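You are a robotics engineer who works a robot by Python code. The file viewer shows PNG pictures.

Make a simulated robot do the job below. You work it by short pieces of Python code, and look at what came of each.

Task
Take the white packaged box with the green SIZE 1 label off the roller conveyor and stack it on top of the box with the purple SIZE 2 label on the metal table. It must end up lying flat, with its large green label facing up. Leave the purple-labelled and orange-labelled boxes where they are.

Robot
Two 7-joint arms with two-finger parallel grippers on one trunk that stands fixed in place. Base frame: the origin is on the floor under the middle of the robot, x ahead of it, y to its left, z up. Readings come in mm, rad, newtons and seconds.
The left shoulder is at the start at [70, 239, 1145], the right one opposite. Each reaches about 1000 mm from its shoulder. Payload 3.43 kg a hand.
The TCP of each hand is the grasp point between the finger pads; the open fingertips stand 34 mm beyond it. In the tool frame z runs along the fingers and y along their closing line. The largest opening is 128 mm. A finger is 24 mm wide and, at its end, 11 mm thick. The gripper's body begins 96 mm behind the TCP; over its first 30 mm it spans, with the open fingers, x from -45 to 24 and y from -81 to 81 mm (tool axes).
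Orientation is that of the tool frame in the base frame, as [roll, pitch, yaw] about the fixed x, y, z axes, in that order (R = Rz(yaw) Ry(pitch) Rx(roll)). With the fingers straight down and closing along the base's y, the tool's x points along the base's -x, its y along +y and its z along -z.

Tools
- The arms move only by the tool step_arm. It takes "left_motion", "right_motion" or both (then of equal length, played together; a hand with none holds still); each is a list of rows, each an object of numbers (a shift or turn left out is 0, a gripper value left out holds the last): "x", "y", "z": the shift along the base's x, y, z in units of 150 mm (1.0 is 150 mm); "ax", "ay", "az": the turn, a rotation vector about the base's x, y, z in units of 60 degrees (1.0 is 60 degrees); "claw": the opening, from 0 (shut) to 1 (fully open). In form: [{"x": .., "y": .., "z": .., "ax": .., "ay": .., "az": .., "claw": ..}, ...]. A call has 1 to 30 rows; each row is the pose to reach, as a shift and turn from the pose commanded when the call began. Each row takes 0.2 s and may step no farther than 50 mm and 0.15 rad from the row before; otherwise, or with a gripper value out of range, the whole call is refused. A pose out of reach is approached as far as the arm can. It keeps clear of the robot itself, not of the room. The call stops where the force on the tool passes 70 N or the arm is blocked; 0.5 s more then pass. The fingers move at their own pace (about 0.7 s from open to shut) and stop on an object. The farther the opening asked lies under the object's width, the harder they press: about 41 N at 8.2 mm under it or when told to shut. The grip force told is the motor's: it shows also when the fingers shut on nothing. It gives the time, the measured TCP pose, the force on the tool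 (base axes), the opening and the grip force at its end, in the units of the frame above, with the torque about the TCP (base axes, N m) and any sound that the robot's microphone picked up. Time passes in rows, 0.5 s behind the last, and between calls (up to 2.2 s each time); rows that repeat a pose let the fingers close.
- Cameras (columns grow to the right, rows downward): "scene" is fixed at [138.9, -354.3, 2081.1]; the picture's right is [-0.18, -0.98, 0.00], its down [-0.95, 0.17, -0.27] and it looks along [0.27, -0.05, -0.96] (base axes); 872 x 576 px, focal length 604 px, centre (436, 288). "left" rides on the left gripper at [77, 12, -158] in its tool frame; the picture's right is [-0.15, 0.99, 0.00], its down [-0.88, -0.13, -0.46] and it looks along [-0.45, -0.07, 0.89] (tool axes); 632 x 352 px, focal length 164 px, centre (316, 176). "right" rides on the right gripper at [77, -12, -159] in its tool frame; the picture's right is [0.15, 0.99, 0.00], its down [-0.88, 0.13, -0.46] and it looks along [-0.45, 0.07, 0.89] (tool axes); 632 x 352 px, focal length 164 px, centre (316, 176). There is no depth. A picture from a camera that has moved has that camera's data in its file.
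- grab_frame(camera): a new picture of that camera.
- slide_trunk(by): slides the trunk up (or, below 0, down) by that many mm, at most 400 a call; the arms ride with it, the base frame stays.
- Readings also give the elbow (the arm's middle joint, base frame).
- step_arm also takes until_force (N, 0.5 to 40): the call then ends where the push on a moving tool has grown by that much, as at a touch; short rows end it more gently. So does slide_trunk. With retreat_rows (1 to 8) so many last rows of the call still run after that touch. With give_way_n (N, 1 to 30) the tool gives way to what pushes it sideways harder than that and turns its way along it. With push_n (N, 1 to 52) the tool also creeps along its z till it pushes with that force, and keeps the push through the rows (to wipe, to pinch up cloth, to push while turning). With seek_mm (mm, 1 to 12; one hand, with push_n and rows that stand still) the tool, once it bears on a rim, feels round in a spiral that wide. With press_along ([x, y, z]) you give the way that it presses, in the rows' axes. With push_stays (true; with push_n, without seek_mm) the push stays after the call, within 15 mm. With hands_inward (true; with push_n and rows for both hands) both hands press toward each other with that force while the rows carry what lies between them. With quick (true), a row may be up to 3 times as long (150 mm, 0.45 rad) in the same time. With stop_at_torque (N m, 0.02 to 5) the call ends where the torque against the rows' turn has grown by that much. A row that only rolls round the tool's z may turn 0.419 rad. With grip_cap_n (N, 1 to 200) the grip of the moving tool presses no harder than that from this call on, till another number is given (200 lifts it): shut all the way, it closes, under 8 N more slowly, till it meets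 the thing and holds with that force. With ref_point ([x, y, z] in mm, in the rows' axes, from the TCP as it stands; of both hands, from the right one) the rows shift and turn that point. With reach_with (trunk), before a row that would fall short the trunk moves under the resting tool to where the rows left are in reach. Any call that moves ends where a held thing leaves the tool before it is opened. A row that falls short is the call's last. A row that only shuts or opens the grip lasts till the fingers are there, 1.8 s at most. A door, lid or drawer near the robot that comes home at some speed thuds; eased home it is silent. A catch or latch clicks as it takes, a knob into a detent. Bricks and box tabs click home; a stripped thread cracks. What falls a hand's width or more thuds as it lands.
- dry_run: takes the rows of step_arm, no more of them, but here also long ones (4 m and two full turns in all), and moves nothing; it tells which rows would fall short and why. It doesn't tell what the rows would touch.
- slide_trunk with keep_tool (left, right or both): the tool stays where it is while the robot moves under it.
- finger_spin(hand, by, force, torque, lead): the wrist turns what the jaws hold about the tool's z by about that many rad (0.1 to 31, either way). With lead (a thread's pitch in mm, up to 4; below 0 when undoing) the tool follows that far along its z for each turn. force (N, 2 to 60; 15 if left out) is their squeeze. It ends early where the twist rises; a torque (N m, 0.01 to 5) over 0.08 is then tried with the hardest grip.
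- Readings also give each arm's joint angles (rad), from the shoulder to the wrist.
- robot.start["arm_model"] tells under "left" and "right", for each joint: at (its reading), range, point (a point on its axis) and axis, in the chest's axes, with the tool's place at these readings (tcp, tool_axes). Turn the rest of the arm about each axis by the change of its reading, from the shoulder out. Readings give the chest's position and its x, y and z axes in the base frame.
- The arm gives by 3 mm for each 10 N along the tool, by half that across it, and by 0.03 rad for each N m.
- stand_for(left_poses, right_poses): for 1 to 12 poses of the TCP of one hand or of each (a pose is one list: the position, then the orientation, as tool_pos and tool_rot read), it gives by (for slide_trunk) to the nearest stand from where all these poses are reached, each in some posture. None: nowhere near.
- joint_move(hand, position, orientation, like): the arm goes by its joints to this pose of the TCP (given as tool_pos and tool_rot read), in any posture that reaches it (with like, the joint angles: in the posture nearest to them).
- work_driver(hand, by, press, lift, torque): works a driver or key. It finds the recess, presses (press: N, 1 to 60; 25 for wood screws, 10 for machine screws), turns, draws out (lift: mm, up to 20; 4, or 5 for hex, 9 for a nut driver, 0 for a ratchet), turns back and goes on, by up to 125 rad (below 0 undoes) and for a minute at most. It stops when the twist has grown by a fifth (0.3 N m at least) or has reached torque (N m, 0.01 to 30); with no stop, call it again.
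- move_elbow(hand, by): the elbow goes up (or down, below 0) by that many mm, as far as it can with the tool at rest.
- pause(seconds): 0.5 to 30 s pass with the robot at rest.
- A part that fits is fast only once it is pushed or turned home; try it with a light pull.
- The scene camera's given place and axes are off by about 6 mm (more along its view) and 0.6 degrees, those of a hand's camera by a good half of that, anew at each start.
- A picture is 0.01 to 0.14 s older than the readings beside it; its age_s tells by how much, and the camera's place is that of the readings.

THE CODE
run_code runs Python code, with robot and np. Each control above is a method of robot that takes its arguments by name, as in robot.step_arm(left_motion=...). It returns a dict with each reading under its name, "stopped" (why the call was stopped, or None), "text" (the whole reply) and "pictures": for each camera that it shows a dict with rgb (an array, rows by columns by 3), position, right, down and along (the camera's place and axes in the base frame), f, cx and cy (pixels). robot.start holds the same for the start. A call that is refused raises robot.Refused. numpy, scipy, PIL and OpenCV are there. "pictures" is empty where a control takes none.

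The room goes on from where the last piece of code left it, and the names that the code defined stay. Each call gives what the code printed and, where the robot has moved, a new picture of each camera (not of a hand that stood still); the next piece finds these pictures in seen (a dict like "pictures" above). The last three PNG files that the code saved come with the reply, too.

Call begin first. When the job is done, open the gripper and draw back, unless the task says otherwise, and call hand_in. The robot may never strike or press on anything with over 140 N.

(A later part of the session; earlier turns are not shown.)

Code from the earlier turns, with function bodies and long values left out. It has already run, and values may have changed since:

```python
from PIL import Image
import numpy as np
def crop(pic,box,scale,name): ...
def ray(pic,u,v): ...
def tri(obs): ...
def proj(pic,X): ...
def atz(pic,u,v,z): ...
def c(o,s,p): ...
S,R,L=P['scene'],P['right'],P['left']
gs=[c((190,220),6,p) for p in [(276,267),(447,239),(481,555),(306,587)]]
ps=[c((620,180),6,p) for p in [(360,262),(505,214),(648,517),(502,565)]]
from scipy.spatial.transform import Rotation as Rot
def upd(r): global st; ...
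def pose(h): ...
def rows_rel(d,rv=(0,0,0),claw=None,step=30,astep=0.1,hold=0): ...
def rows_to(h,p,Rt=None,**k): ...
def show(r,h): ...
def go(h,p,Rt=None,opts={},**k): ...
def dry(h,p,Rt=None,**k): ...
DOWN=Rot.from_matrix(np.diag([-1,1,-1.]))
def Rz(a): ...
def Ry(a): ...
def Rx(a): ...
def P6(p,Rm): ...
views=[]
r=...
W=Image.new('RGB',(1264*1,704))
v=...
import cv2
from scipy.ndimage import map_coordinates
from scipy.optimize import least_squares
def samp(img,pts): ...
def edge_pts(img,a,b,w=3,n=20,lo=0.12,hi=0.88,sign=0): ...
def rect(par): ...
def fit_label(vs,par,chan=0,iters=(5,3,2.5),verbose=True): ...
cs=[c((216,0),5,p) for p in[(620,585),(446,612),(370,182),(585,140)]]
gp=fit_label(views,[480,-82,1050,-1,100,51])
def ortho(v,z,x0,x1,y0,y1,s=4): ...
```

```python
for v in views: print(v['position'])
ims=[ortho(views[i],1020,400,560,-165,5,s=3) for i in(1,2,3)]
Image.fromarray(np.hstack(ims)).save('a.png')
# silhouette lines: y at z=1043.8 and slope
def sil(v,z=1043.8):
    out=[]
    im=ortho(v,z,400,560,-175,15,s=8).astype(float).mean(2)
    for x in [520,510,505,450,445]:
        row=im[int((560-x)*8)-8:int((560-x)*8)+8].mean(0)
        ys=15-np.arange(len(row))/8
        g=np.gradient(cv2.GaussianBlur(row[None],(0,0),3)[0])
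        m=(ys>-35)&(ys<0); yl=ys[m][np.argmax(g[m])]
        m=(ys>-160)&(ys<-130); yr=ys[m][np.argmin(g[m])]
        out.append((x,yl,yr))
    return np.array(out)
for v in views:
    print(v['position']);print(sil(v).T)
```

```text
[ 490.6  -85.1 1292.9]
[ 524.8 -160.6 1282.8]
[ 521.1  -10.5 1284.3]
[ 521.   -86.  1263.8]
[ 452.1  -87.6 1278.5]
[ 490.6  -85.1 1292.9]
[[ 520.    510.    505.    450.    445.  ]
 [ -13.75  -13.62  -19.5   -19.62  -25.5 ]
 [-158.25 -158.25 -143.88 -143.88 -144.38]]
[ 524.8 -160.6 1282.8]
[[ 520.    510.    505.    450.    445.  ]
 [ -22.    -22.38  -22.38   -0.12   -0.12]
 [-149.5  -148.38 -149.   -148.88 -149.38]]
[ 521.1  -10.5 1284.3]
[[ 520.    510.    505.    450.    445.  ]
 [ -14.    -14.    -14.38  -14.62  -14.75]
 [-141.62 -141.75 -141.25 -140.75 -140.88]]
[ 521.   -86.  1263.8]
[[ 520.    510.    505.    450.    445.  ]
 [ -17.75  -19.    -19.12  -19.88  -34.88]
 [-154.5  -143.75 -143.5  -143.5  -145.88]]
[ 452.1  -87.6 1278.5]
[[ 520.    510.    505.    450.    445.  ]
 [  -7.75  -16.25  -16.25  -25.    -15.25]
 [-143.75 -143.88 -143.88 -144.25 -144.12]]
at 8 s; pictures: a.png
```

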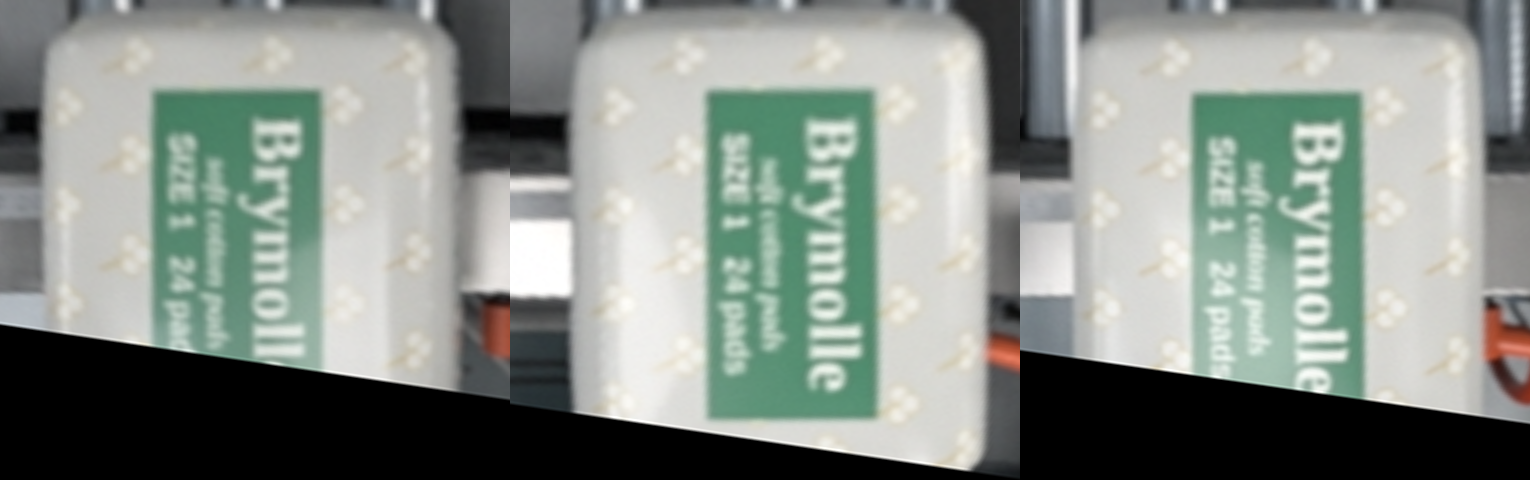

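```python
dry('left',[430,-90,1130],Ry(-25)*DOWN)
dry('left',[400,-60,1130],Rz(-20)*Ry(-35)*DOWN)
# side-grasp orientations: fingers horizontal along yaw, camera to right (s=1) or left (s=-1)
def SIDE(yaw,s):
    z=np.array([np.cos(np.radians(yaw)),np.sin(np.radians(yaw)),0]);y=np.array([0,0,-1.*s]);x=np.cross(y,z)
    return Rot.from_matrix(np.c_[x,y,z])
print(SIDE(0,1).as_matrix())
for s in(1,-1):
  for yaw in(0,10,20,30,45):
    d=SIDE(yaw,s).as_matrix()[:,2]
    p=np.array([410,-90,1012.])
    print('pick',s,yaw,robot.stand_for(right_poses=[P6(p,SIDE(yaw,s)),P6(p-60*d,SIDE(yaw,s)),P6(p+[0,0,80],SIDE(yaw,s))])['text'])
  for yaw in(27,17,7,-10,-40,-63,-83):
    d=SIDE(yaw,s).as_matrix()[:,2]
    p=np.array([446,-941,995.])-105*d
    print('place',s,yaw,robot.stand_for(right_poses=[P6(p,SIDE(yaw,s)),P6(p-60*d,SIDE(yaw,s)),P6(p+[0,0,50],SIDE(yaw,s))])['text'])
```

```text
every row is in reach
every row is in reach
[[ 0.  0.  1.]
 [-1.  0.  0.]
 [ 0. -1.  0.]]
pick 1 0 by: 200.0
pick 1 10 by: 300.0
pick 1 20 by: 300.0
pick 1 30 by: 300.0
pick 1 45 by: 300.0
place 1 27 by: None
place 1 17 by: None
place 1 7 by: None
place 1 -10 by: -100.0
place 1 -40 by: 0.0
place 1 -63 by: 0.0
place 1 -83 by: 0.0
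pick -1 0 by: -500.0
pick -1 10 by: 300.0
pick -1 20 by: 300.0
pick -1 30 by: 300.0
pick -1 45 by: 300.0
place -1 27 by: None
place -1 17 by: None
place -1 7 by: None
place -1 -10 by: -100.0
place -1 -40 by: 0.0
place -1 -63 by: 0.0
place -1 -83 by: 0.0
at 8 s; pictures: scene
```

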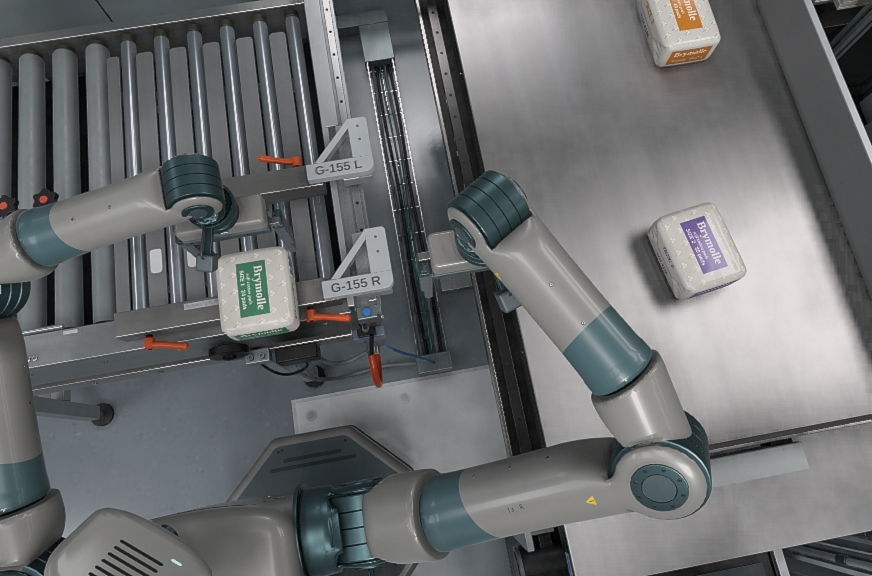

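```python
r=go('left',[430,-90,1135],Ry(-25)*DOWN,hold=2)
v=robot.grab_frame(camera='left')['pictures']['left'];views.append(v)
crop(v,(166,0,466,220),4,'a.png')
r=go('left',[370,-90,1125],Ry(-35)*DOWN,hold=2)
v=robot.grab_frame(camera='left')['pictures']['left'];views.append(v)
crop(v,(166,0,466,220),4,'b.png')
```

```text
stopped None t 9.6
  left tool_pos [430.7, -89.6, 1135.4]
  left tool_rot [-3.14, 0.435, 3.137]
  left ft_force [-1.3, -0.8, 0.1]
  left ft_torque [0.01, 0.01, 0.01]
  left width 127.9
  left finger_force 0.0
  left joint angles [2.094, 0.045, -1.447, 2.007, 1.709, -1.648, 1.967]
  left elbow [437.1, 228.3, 1365.0]
stopped None t 11.3
  left tool_pos [369.6, -90.3, 1125.5]
  left tool_rot [3.141, 0.607, -3.14]
  left ft_force [0.5, 0.2, 0.4]
  left ft_torque [-0.01, 0.0, -0.01]
  left width 127.9
  left finger_force 0.0
  left joint angles [2.192, -0.056, -1.443, 2.199, 1.663, -1.665, 2.26]
  left elbow [415.4, 183.1, 1396.3]
at 11 s; pictures: scene, left, a.png, b.png
```

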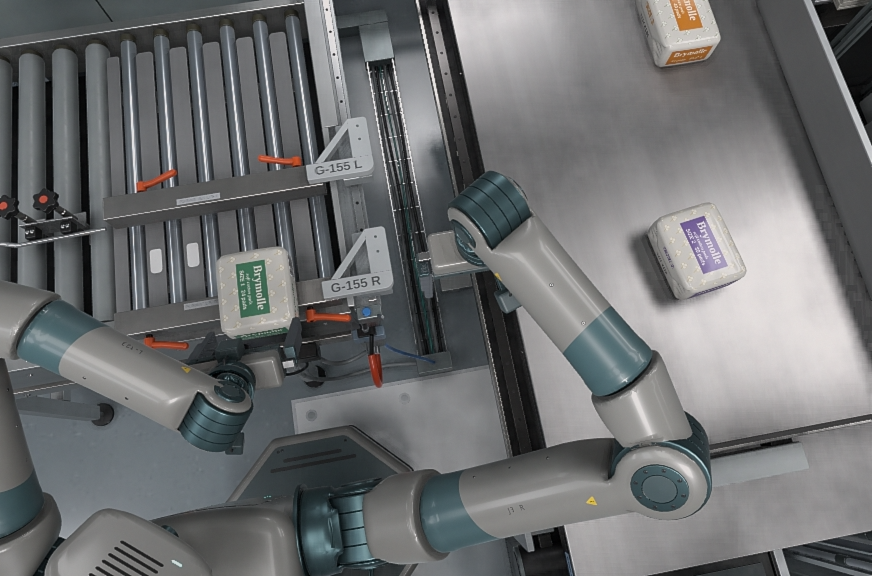

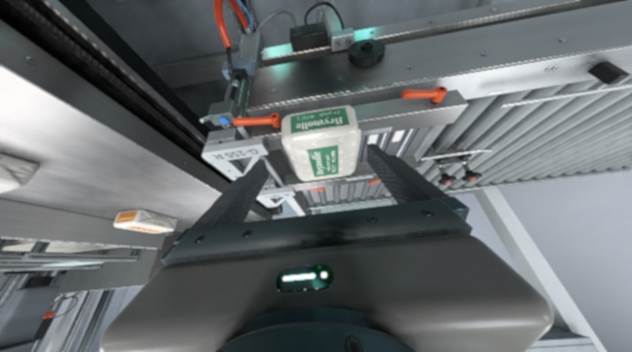

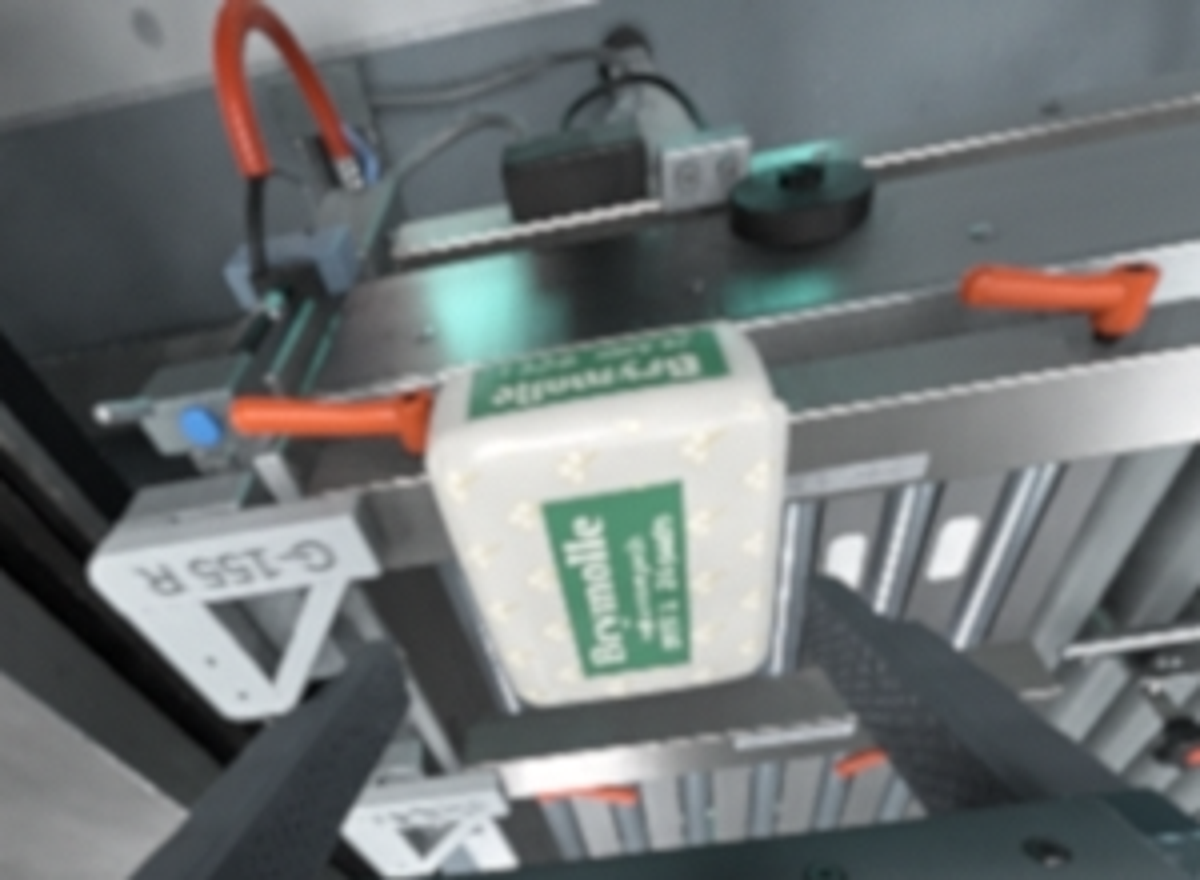

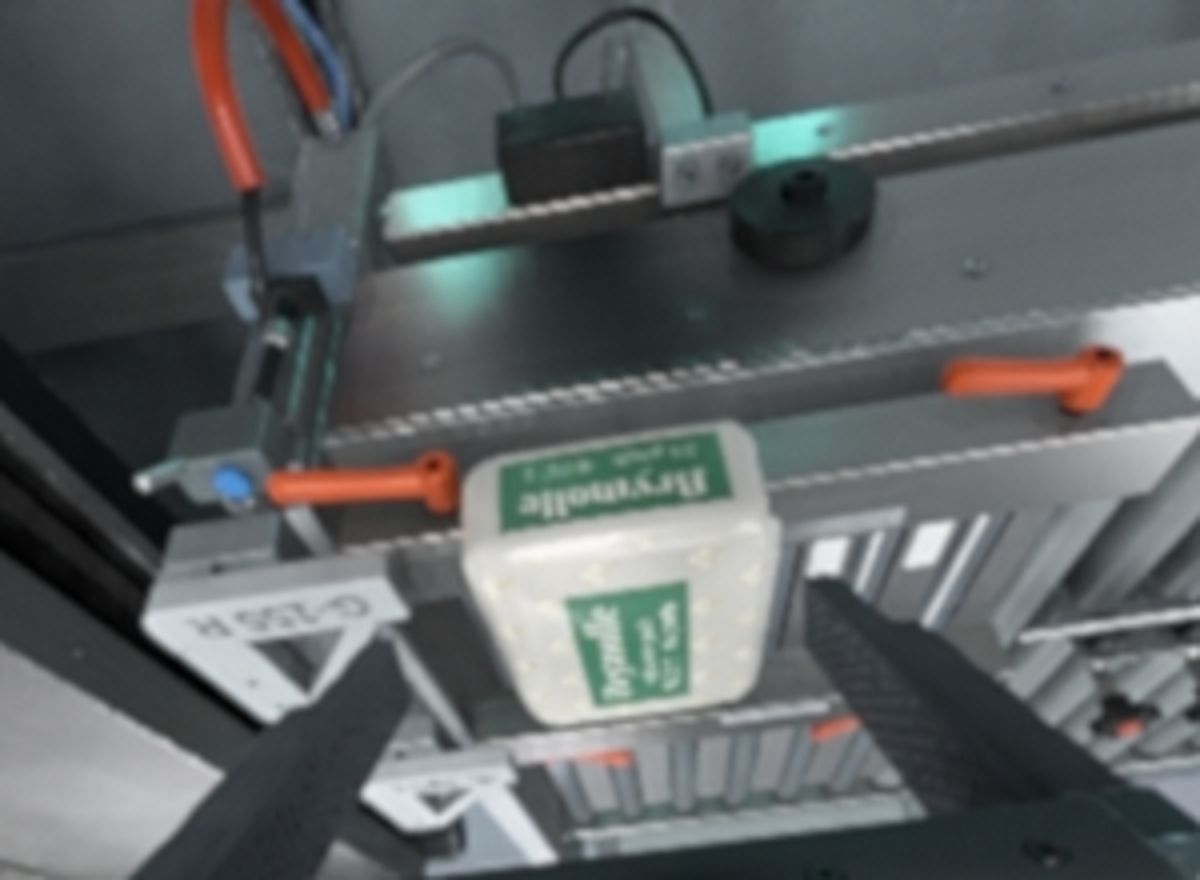

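```python
V5,V6,V0,V4=views[5],views[6],views[0],views[4]
def T(name,a,b,extra=[]):
    print(name,tri([(V5,*c((166,0),4,a)),(V6,*c((166,0),4,b))]+extra))
T('lever hub',(415,398),(434,460),[])
T('lever tip',(238,415),(275,487),[(V0,*c((216,0),5,(5,265)))])
T('lever2 hub',(1138,270),(1103,355))
T('knob centre',(803,175),(805,185))
T('endlabel top L',(467,421),(502,532))
T('endlabel top R',(731,374),(735,497))
T('endlabel bot L',(472,371),(499,464))
T('endlabel bot R',(713,329),(718,432))
T('rail label corner',(927,454),(905,510))
T('bracket corner',(379,573),(410,617))
T('blue button',(201,425),(232,485))
T('red loop start',(255,175),(247,190))
T('bolt1',(980,231),(974,266))
T('bolt2',(428,331),(431,360))
T('sensor blk',(667,207),(667,207))
# rail near top edge: intersect planes from two views
def line2(v1,p1,v2,p2):
    pl=[]
    for v,p in((v1,p1),(v2,p2)):
        o,d1=ray(v,*p[0]);_,d2=ray(v,*p[1]);n=np.cross(d1,d2);n/=np.linalg.norm(n);pl.append((n,n@o))
    for y in(-150,0):
        A=np.array([pl[0][0],pl[1][0],[0,1,0]]);print('  ',np.linalg.solve(A,[pl[0][1],pl[1][1],y]))
print('rail near edge');line2(V6,[c((166,0),4,(350,550)),c((166,0),4,(1150,428))],V0,[c((216,0),5,(150,380)),c((216,0),5,(990,222))])
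print('frame top edge');line2(V6,[c((166,0),4,(340,443)),c((166,0),4,(1190,290))],V5,[c((166,0),4,(310,397)),c((166,0),4,(900,298))])
gp2=fit_label(views,gp)
print(atz(V0,*c((216,0),5,(800,432)),980),atz(V0,*c((216,0),5,(800,258)),980))
```

```text
lever hub (array([ 429.15, -164.14,  950.35]), [0.1, 0.1])
lever tip (array([ 413.9 , -232.99,  970.58]), [0.4, 0.7, 0.4])
lever2 hub (array([425.94, 142.84, 954.95]), [0.3, 0.3])
knob centre (array([418.44,  48.51, 787.89]), [0.1, 0.1])
endlabel top L (array([ 404.58, -126.29, 1026.82]), [0.9, 0.9])
endlabel top R (array([ 403.33,  -35.64, 1027.85]), [0.7, 0.7])
endlabel bot L (array([ 405.51, -127.28,  987.8 ]), [0.8, 0.8])
endlabel bot R (array([404.56, -35.54, 990.16]), [0.5, 0.5])
rail label corner (array([480.11,  64.02, 979.32]), [0.4, 0.4])
bracket corner (array([ 483.55, -195.24,  999.82]), [0.8, 0.8])
blue button (array([ 424.21, -263.08,  951.42]), [0.2, 0.2])
red loop start (array([ 370.16, -249.4 ,  796.38]), [0.5, 0.5])
bolt1 (array([437.43, 124.09, 857.33]), [0.5, 0.5])
bolt2 (array([ 435.93, -170.73,  861.66]), [1.0, 1.0])
sensor blk (array([427.5 , -26.94, 765.94]), [0.0, 0.0])
rail near edge
   [ 451.19 -150.    978.27]
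   [450.02   0.   979.01]
frame top edge
   [ 436.18 -150.    916.14]
   [442.8    0.   903.35]
[ 479.16  -81.27 1043.76    0.4    99.58   52.45] 0.5091071977414474
[ 479.15  -81.5  1043.92    0.26   99.45   51.64] 0.40266419705962025
[ 479.14  -81.5  1043.92    0.25   99.41   51.59] 0.3608217758326999
[497.91  15.55 980.  ] [450.09  14.59 980.  ]
at 11 s; pictures: none, as the robot has not moved
```

```python
r=go('left',[400,-60,1220],Ry(-25)*DOWN)
dry('left',[480,330,1260],Ry(-20)*DOWN)
r=go('left',[480,330,1260],Ry(-20)*DOWN)
for p,Rm in [([430,-800,1150],Rz(-83)*Ry(-10)*DOWN),([440,-930,1120],Rz(-60)*Ry(-20)*DOWN),([400,-850,1120],Rz(-30)*Ry(-10)*DOWN)]:
    dry('right',p,Rm)
```

```text
stopped None t 12.7
  left tool_pos [398.3, -60.4, 1220.4]
  left tool_rot [-3.137, 0.441, 3.141]
  left ft_force [-0.4, -0.2, -0.1]
  left ft_torque [-0.02, 0.0, 0.03]
  left width 127.9
  left finger_force 0.1
  left joint angles [2.227, 0.115, -1.328, 1.984, 1.881, -1.719, 1.918]
  left elbow [405.6, 255.6, 1410.7]
every row is in reach
stopped None t 16.1
  left tool_pos [482.5, 329.9, 1259.1]
  left tool_rot [3.137, 0.347, -3.141]
  left ft_force [-0.2, 0.1, -1.2]
  left ft_torque [0.02, 0.02, 0.02]
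  left width 127.9
  left finger_force 0.2
  left joint angles [2.3, 0.997, -1.497, 1.976, 1.923, -1.854, 1.033]
  left elbow [263.5, 584.6, 1319.4]
every row is in reach
every row is in reach
right hand would fall short: row 13, 14 (row 13: joint 7 at its end (1 is at the shoulder); short by 13.0 mm and 0.017 rad; another posture of the arm reaches the last pose; with reach_with the robot looks for a place from which the rows are in reach)
at 16 s; pictures: scene, left
```

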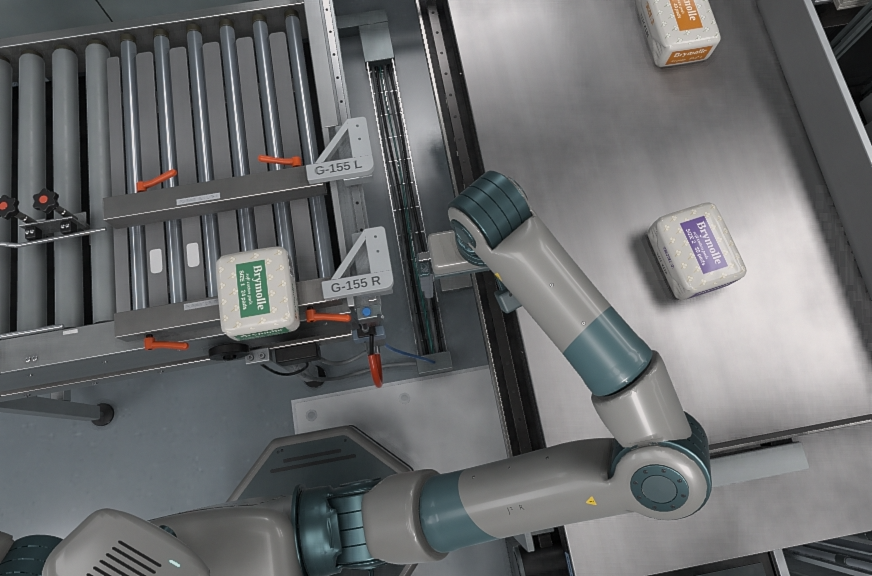

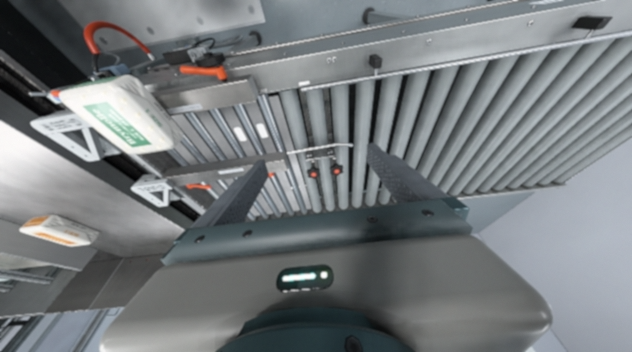

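```python
pv=[]
for p,Rm in [([430,-800,1150],Rz(-83)*Ry(-10)*DOWN),([440,-940,1110],Rz(-75)*Ry(-25)*DOWN),([350,-950,1110],Rz(-75)*Ry(-25)*DOWN),([510,-880,1100],Rz(-83)*Ry(-30)*DOWN),([440,-840,1060],Rz(-83)*Ry(-45)*DOWN)]:
    d=dry('right',p,Rm)
    if 'every row' not in d['text']: continue
    r=go('right',p,Rm,hold=2)
    pv.append(robot.grab_frame(camera='right')['pictures']['right'])
W=Image.new('RGB',(1264,352*3))
for i,v in enumerate(pv):
    W.paste(Image.fromarray(v['rgb']),((i%2)*632,(i//2)*352))
W.save('a.png')
```

```text
every row is in reach
stopped None t 20.5
  right tool_pos [430.3, -799.9, 1150.3]
  right tool_rot [3.137, 0.174, 1.694]
  right ft_force [-0.7, 0.0, -0.1]
  right ft_torque [0.01, -0.01, -0.01]
  right width 128.1
  right finger_force 0.1
  right joint angles [-0.124, 2.033, 0.028, 1.157, -1.257, 1.578, -2.058]
  right elbow [128.1, -625.8, 1330.3]
every row is in reach
stopped None t 22.3
  right tool_pos [441.1, -940.2, 1108.9]
  right tool_rot [-3.138, 0.432, 1.829]
  right ft_force [0.2, -1.0, 0.5]
  right ft_torque [0.02, 0.0, 0.0]
  right width 128.1
  right finger_force 0.1
  right joint angles [-0.379, 1.979, 0.089, 0.85, -1.367, 1.272, -2.407]
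  right elbow [165.1, -632.8, 1293.0]
every row is in reach
stopped None t 24.0
  right tool_pos [350.4, -949.6, 1109.8]
  right tool_rot [3.141, 0.44, 1.839]
  right ft_force [0.4, 0.6, -0.4]
  right ft_torque [0.02, 0.0, -0.02]
  right width 128.1
  right finger_force 0.1
  right joint angles [0.279, 1.881, -0.325, 1.07, -1.583, 1.36, -2.402]
  right elbow [64.4, -650.9, 1270.2]
every row is in reach
stopped None t 25.8
  right tool_pos [509.9, -880.6, 1099.7]
  right tool_rot [3.14, 0.526, 1.69]
  right ft_force [0.1, 0.7, -0.5]
  right ft_torque [-0.01, -0.02, 0.01]
  right width 128.1
  right finger_force 0.0
  right joint angles [-0.503, 2.077, 0.136, 1.035, -1.454, 1.227, -1.986]
  right elbow [198.5, -613.5, 1315.4]
every row is in reach
stopped None t 27.3
  right tool_pos [440.5, -839.6, 1059.2]
  right tool_rot [3.141, 0.78, 1.692]
  right ft_force [0.2, 0.5, 0.5]
  right ft_torque [0.03, -0.01, 0.02]
  right width 128.1
  right finger_force 0.0
  right joint angles [-0.014, 2.012, -0.312, 1.648, -1.955, 1.21, -1.466]
  right elbow [103.1, -630.3, 1317.8]
at 27 s; pictures: scene, right, a.png
```

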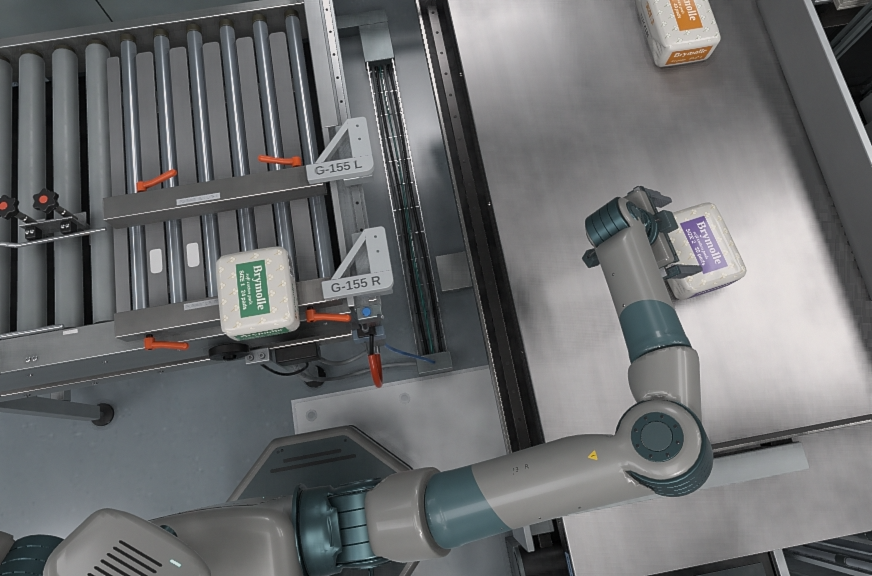

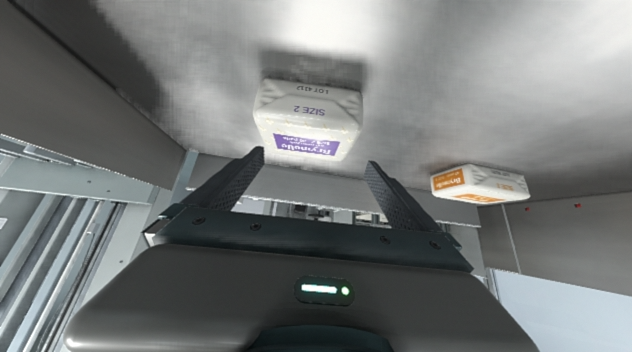

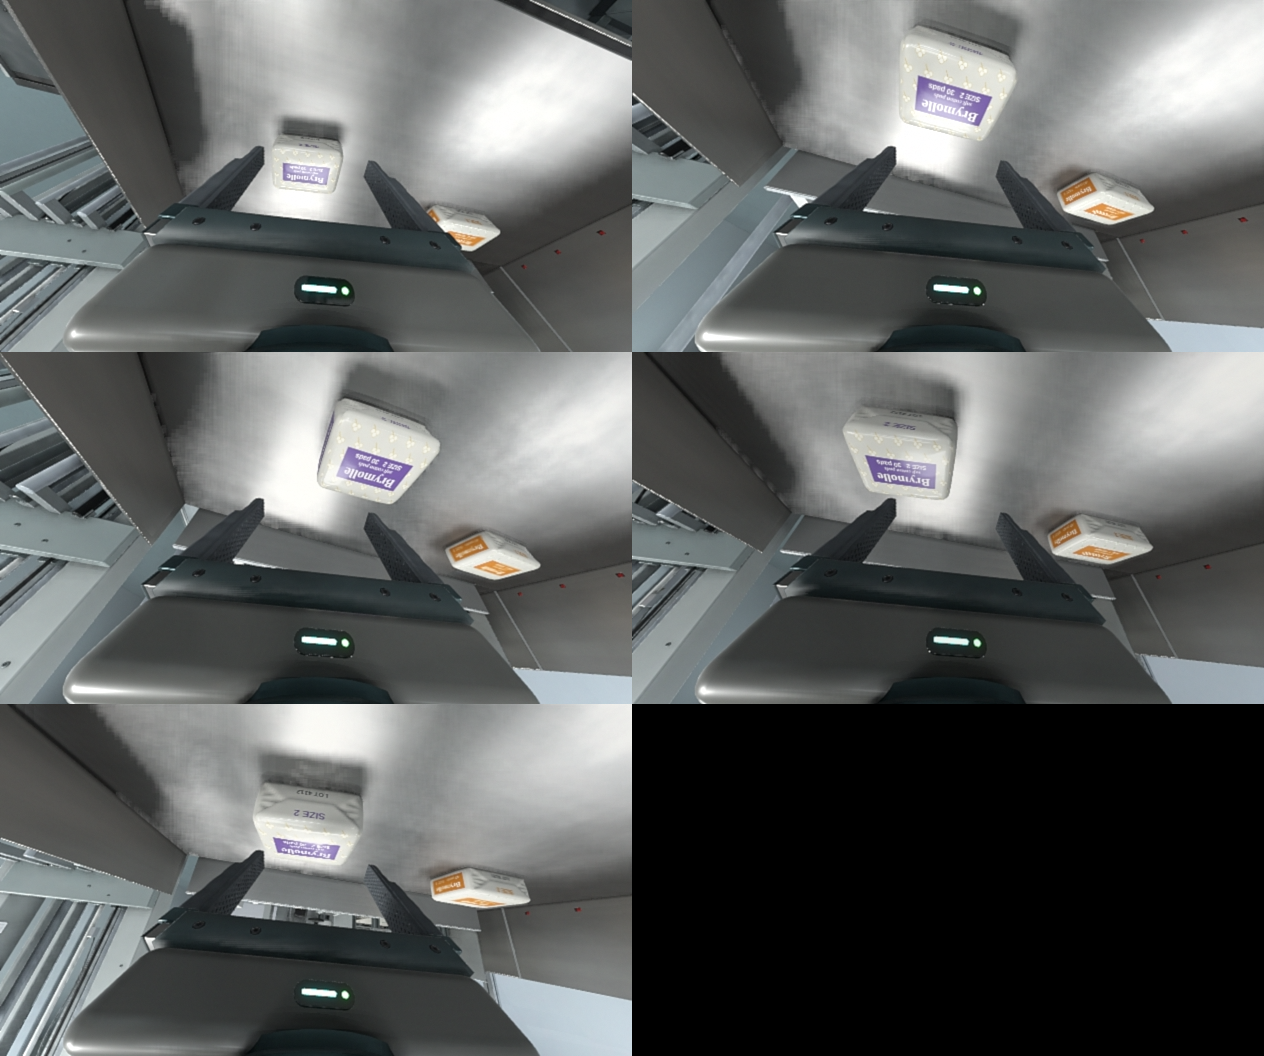

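```python
pp=fit_label(pv,[446,-944,960,7,111,51],chan=1,iters=(4,3,2.5,2))
Image.fromarray(np.hstack([ortho(pv[i],pp[2],340,560,-1040,-830,s=3) for i in(1,2)])).save('a.png')
crop(pv[4],(230,50,390,180),7,'b.png')
crop(pv[2],(300,30,460,160),7,'c.png')
for v in pv: print(v['position'])
print(fit_label([S],pp,chan=1,verbose=False))
print(np.mean([atz(S,*q,pp[2]) for q in ps],0),np.mean([atz(S,*q,gp[2]) for q in gs],0))
```

```text
[ 444.54 -943.82  959.6     9.09  109.27   51.65] 1.9520880446947548
[ 443.96 -943.14  961.24    9.65  107.7    50.35] 1.3870996188839262
[ 444.14 -942.81  962.08    9.16  106.66   49.86] 1.1331385539817667
[ 443.93 -942.46  962.47    9.27  106.24   49.71] 0.881597312212501
[ 405.9 -699.3 1290.7]
[ 395.9 -810.6 1220.9]
[ 302.7 -819.9 1219.8]
[ 480.9 -736.4 1198.4]
[ 408.9 -676.  1118.3]
[ 417.03 -888.89 1068.44    7.8   100.14   47.97]
[ 445.9  -944.67  962.47] [ 486.94  -85.13 1043.82]
at 27 s; pictures: a.png, b.png, c.png
```

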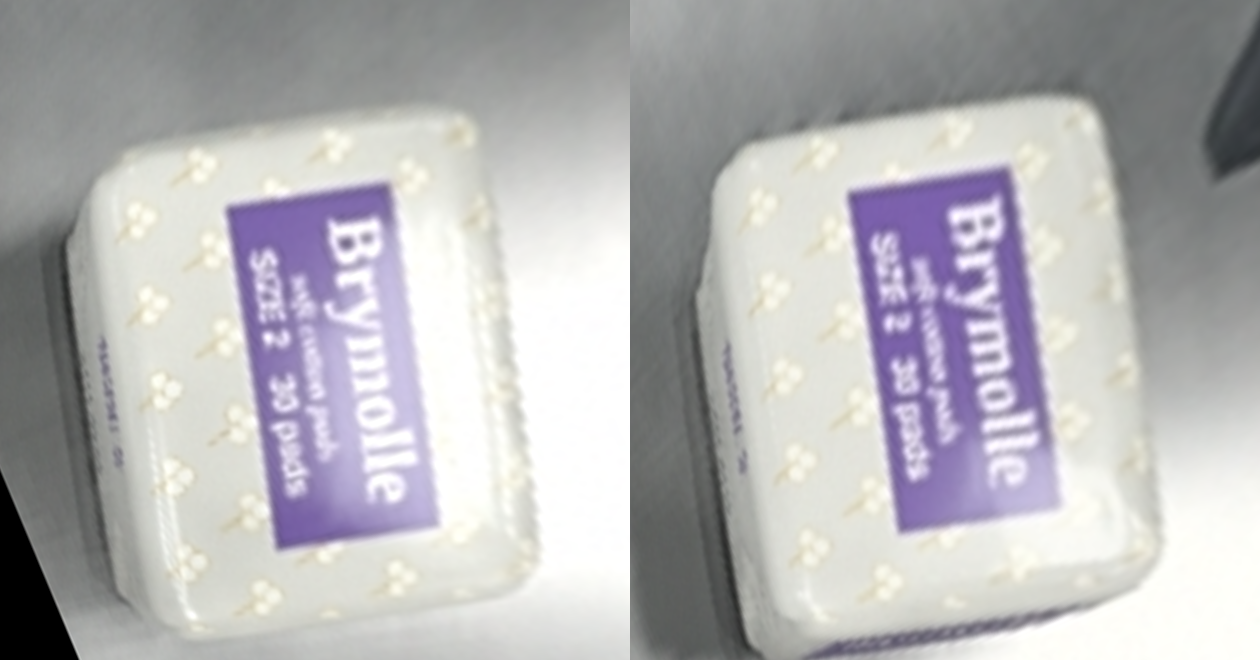

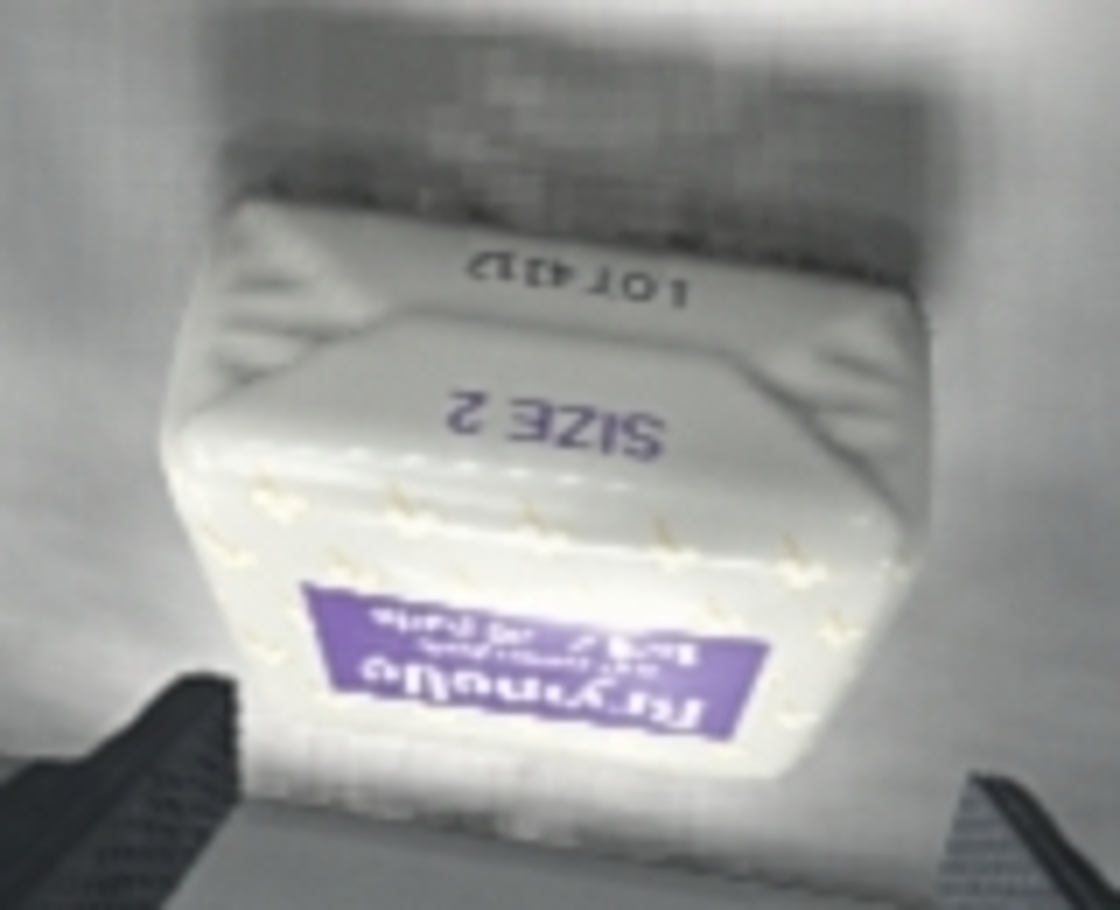

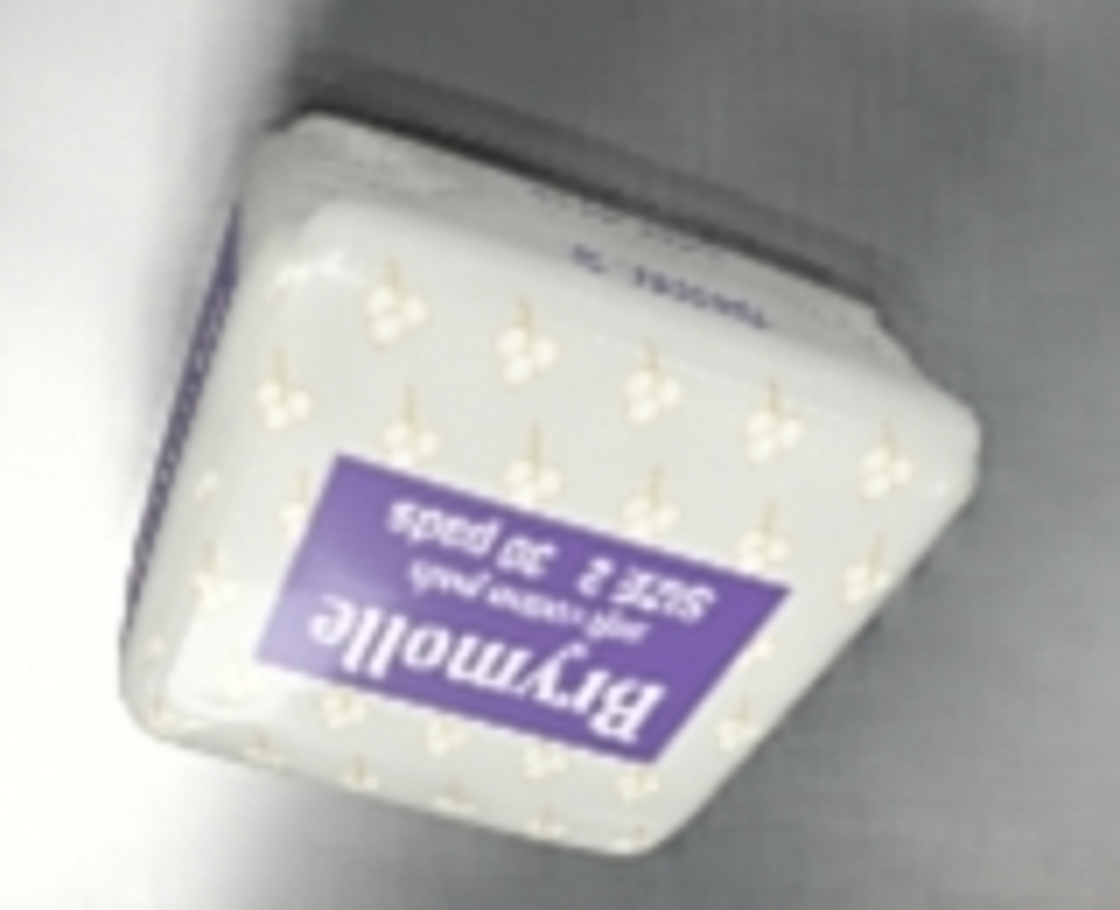

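```python
def corners_mask(v,X0,kind='p'):
    im=v['rgb'].astype(float);s=6
    C=np.array([proj(v,X) for X in X0]);lo=(C.min(0)-8).astype(int);hi=(C.max(0)+8).astype(int)
    lo=np.maximum(lo,0)
    sub=cv2.resize(im[lo[1]:hi[1],lo[0]:hi[0]],None,fx=s,fy=s,interpolation=cv2.INTER_CUBIC)
    d=(sub[...,2]-sub[...,1]) if kind=='p' else (sub[...,1]-sub[...,0])
    m=(d>np.percentile(d,95)*0.4).astype(np.uint8)
    n,lab,stt,_=cv2.connectedComponentsWithStats(m);k=1+np.argmax(stt[1:,4])
    pts=np.argwhere(lab==k)[:,::-1]
    h=cv2.convexHull(pts.astype(np.int32))
    q=cv2.approxPolyN(h,4)[0] if hasattr(cv2,'approxPolyN') else cv2.approxPolyDP(h,15,True)[:,0]
    q=(np.array(q,float).reshape(-1,2)+.5)/s+lo
    return np.array([q[np.argmin(np.linalg.norm(q-cc,axis=1))] for cc in C])
Cs=[corners_mask(v,rect([444,-943,960,8,112,52])) for v in pv]
def res(p): return np.concatenate([(np.array([proj(v,X) for X in rect(p)])-C).ravel() for v,C in zip(pv,Cs)])
s=least_squares(res,[444,-943,960,8,112,52],loss='soft_l1');print(s.x,np.sqrt(np.mean(s.fun**2)));pp=s.x
pp=fit_label(pv,pp,chan=1,iters=(2,2))
Image.fromarray(np.hstack([ortho(pv[i],pp[2],340,560,-1040,-830,s=3) for i in(1,2)])).save('a.png')
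A4=lambda p:(pv[4],*c((230,50),7,p));A2=lambda p:(pv[2],*c((300,30),7,p))
print('SIZE2 S',tri([A4((663,440)),A2((768,322))]),'2',tri([A4((447,412)),A2((572,250))]))
print('bottom edge');
pl=[]
for a,b in((A4((260,198)),A4((890,288))),(A2((325,112)),A2((865,300)))):
    o,d1=ray(*a);_,d2=ray(*b);n=np.cross(d1,d2);n/=np.linalg.norm(n);pl.append((n,n@o))
for x in(400,480): print(np.linalg.solve(np.array([pl[0][0],pl[1][0],[1,0,0]]),[pl[0][1],pl[1][1],x]))
```

```text
[ 436.28 -932.28  978.21    8.5   109.21   52.22] 0.5758963896038699
[ 436.24 -933.28  977.54    8.51  109.49   52.18] 0.6080288118487257
[ 436.23 -933.32  977.51    8.47  109.51   52.11] 0.6086816441649405
SIZE2 S (array([ 447.81, -862.5 ,  959.36]), [0.7, 0.7]) 2 (array([ 404.24, -868.48,  959.9 ]), [1.2, 1.2])
bottom edge
[ 400.   -871.33  910.78]
[ 480.   -859.21  910.62]
at 27 s; pictures: a.png
```

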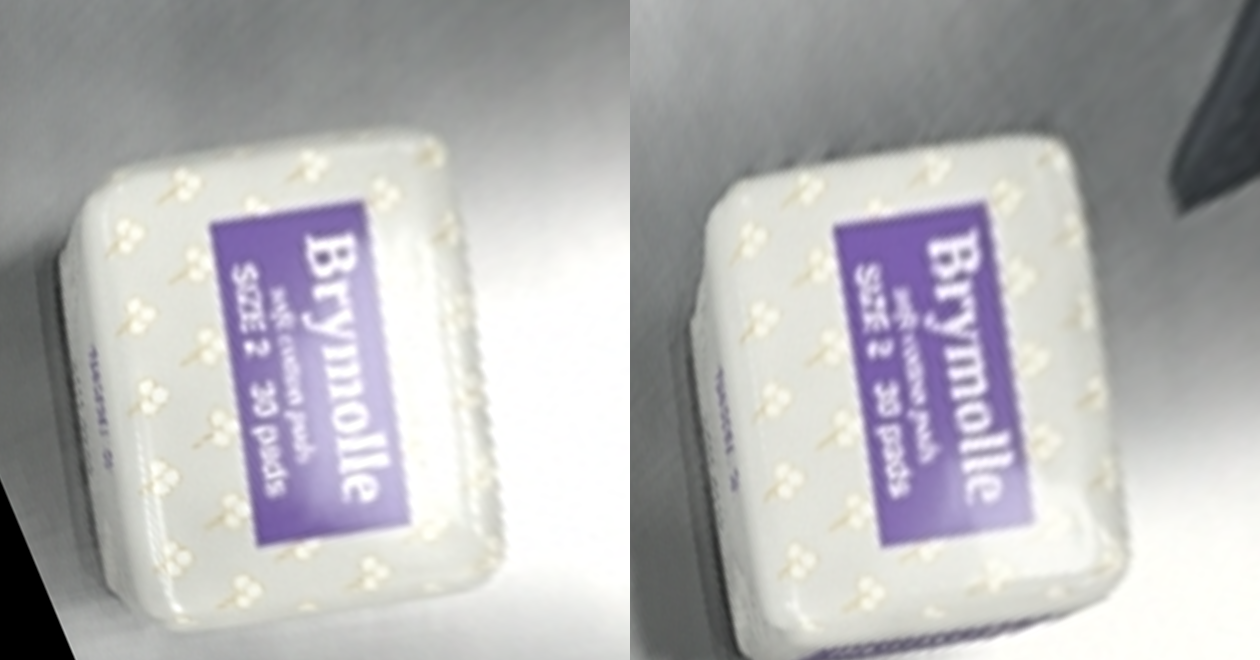

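```python
r=upd(robot.slide_trunk(by=280));show(r,'right');print(r['text'])
def dry_path(h,wps):
    p0,R0=pose(h);rows=[]
    for p,Rt in wps:
        rv=(Rt*R0.inv()).as_rotvec()
        r=dict(zip(['x','y','z'],map(float,(np.array(p)-p0)/150)));r.update(zip(['ax','ay','az'],map(float,rv/(np.pi/3))))
        rows.append(r)
    d=robot.dry_run(**{h+'_motion':rows});print(d['text']);return d
for s in(1,-1):
  for yaw in(0,10,20):
    d=SIDE(yaw,s).as_matrix()[:,2]
    g=np.array([408,-85,1011.])
    print(s,yaw)
    dry_path('right',[([450,-750,1200],SIDE(-75,s)),([520,-500,1150],SIDE(-35,s)),([450,-250,1150],SIDE(0,s)),(g-55*d+[0,0,130],SIDE(yaw,s)),(g-55*d,SIDE(yaw,s)),(g,SIDE(yaw,s)),(g+[0,0,100],SIDE(yaw,s))])
```

```text
stopped None t 31.1
  right tool_pos [438.9, -840.1, 1338.4]
  right tool_rot [-3.141, 0.777, 1.694]
  right ft_force [0.1, -0.3, -0.2]
  right ft_torque [0.01, 0.01, -0.01]
  right width 128.1
  right finger_force 0.0
  right joint angles [-0.014, 2.004, -0.304, 1.641, -1.957, 1.216, -1.473]
  right elbow [106.2, -631.4, 1595.8]
t: 31.1
left_tool_pos: [481.3, 330.9, 1539.5]
left_tool_rot: [3.136, 0.349, -3.14]
left_ft_force: [0.5, -0.4, 0.7]
left_ft_torque: [0.0, -0.01, 0.02]
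left_width: 127.9
left_finger_force: 0.0
left_joint angles: [2.309, 0.997, -1.508, 1.976, 1.927, -1.848, 1.033]
left_elbow: [259.4, 582.4, 1599.5]
right_tool_pos: [438.9, -840.1, 1338.4]
right_tool_rot: [-3.141, 0.777, 1.694]
right_ft_force: [0.1, -0.3, -0.2]
right_ft_torque: [0.01, 0.01, -0.01]
right_width: 128.1
right_finger_force: 0.0
right_joint angles: [-0.014, 2.004, -0.304, 1.641, -1.957, 1.216, -1.473]
right_elbow: [106.2, -631.4, 1595.8]
trunk travel left (down, up): [-905.0, 35.0]
chest position: [-4.0, 7.1, 1424.5]
chest axes: [[1.0, 0.0, 0.0035], [0.0, 1.0, -0.0049], [-0.0035, 0.0049, 1.0]]
1 0
right hand would fall short: row 2, 3, 4, 5, 6, 7 (row 2: joint 1, 5 at its end (1 is at the shoulder); short by 176.0 mm and 0.524 rad; another posture of the arm reaches the last pose; with reach_with the robot looks for a place from which the rows are in reach)
1 10
right hand would fall short: row 2, 3, 4, 5, 6, 7 (row 2: joint 1, 5 at its end (1 is at the shoulder); short by 176.0 mm and 0.524 rad; another posture of the arm reaches the last pose; with reach_with the robot looks for a place from which the rows are in reach)
1 20
right hand would fall short: row 2, 3, 4, 5, 6, 7 (row 2: joint 1, 5 at its end (1 is at the shoulder); short by 176.0 mm and 0.524 rad; another posture of the arm reaches the last pose; with reach_with the robot looks for a place from which the rows are in reach)
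-1 0
right hand would fall short: row 2, 3, 4, 5, 6, 7 (row 2: joint 1, 5 at its end (1 is at the shoulder); short by 172.0 mm and 0.489 rad; another posture of the arm reaches the last pose; with reach_with the robot looks for a place from which the rows are in reach)
-1 10
right hand would fall short: row 2, 3, 4, 5, 6, 7 (row 2: joint 1, 5 at its end (1 is at the shoulder); short by 172.0 mm and 0.489 rad; another posture of the arm reaches the last pose; with reach_with the robot looks for a place from which the rows are in reach)
-1 20
right hand would fall short: row 2, 3, 4, 5, 6, 7 (row 2: joint 1, 5 at its end (1 is at the shoulder); short by 172.0 mm and 0.489 rad; another posture of the arm reaches the last pose; with reach_with the robot looks for a place from which the rows are in reach)
at 31 s; pictures: scene, right, left
```

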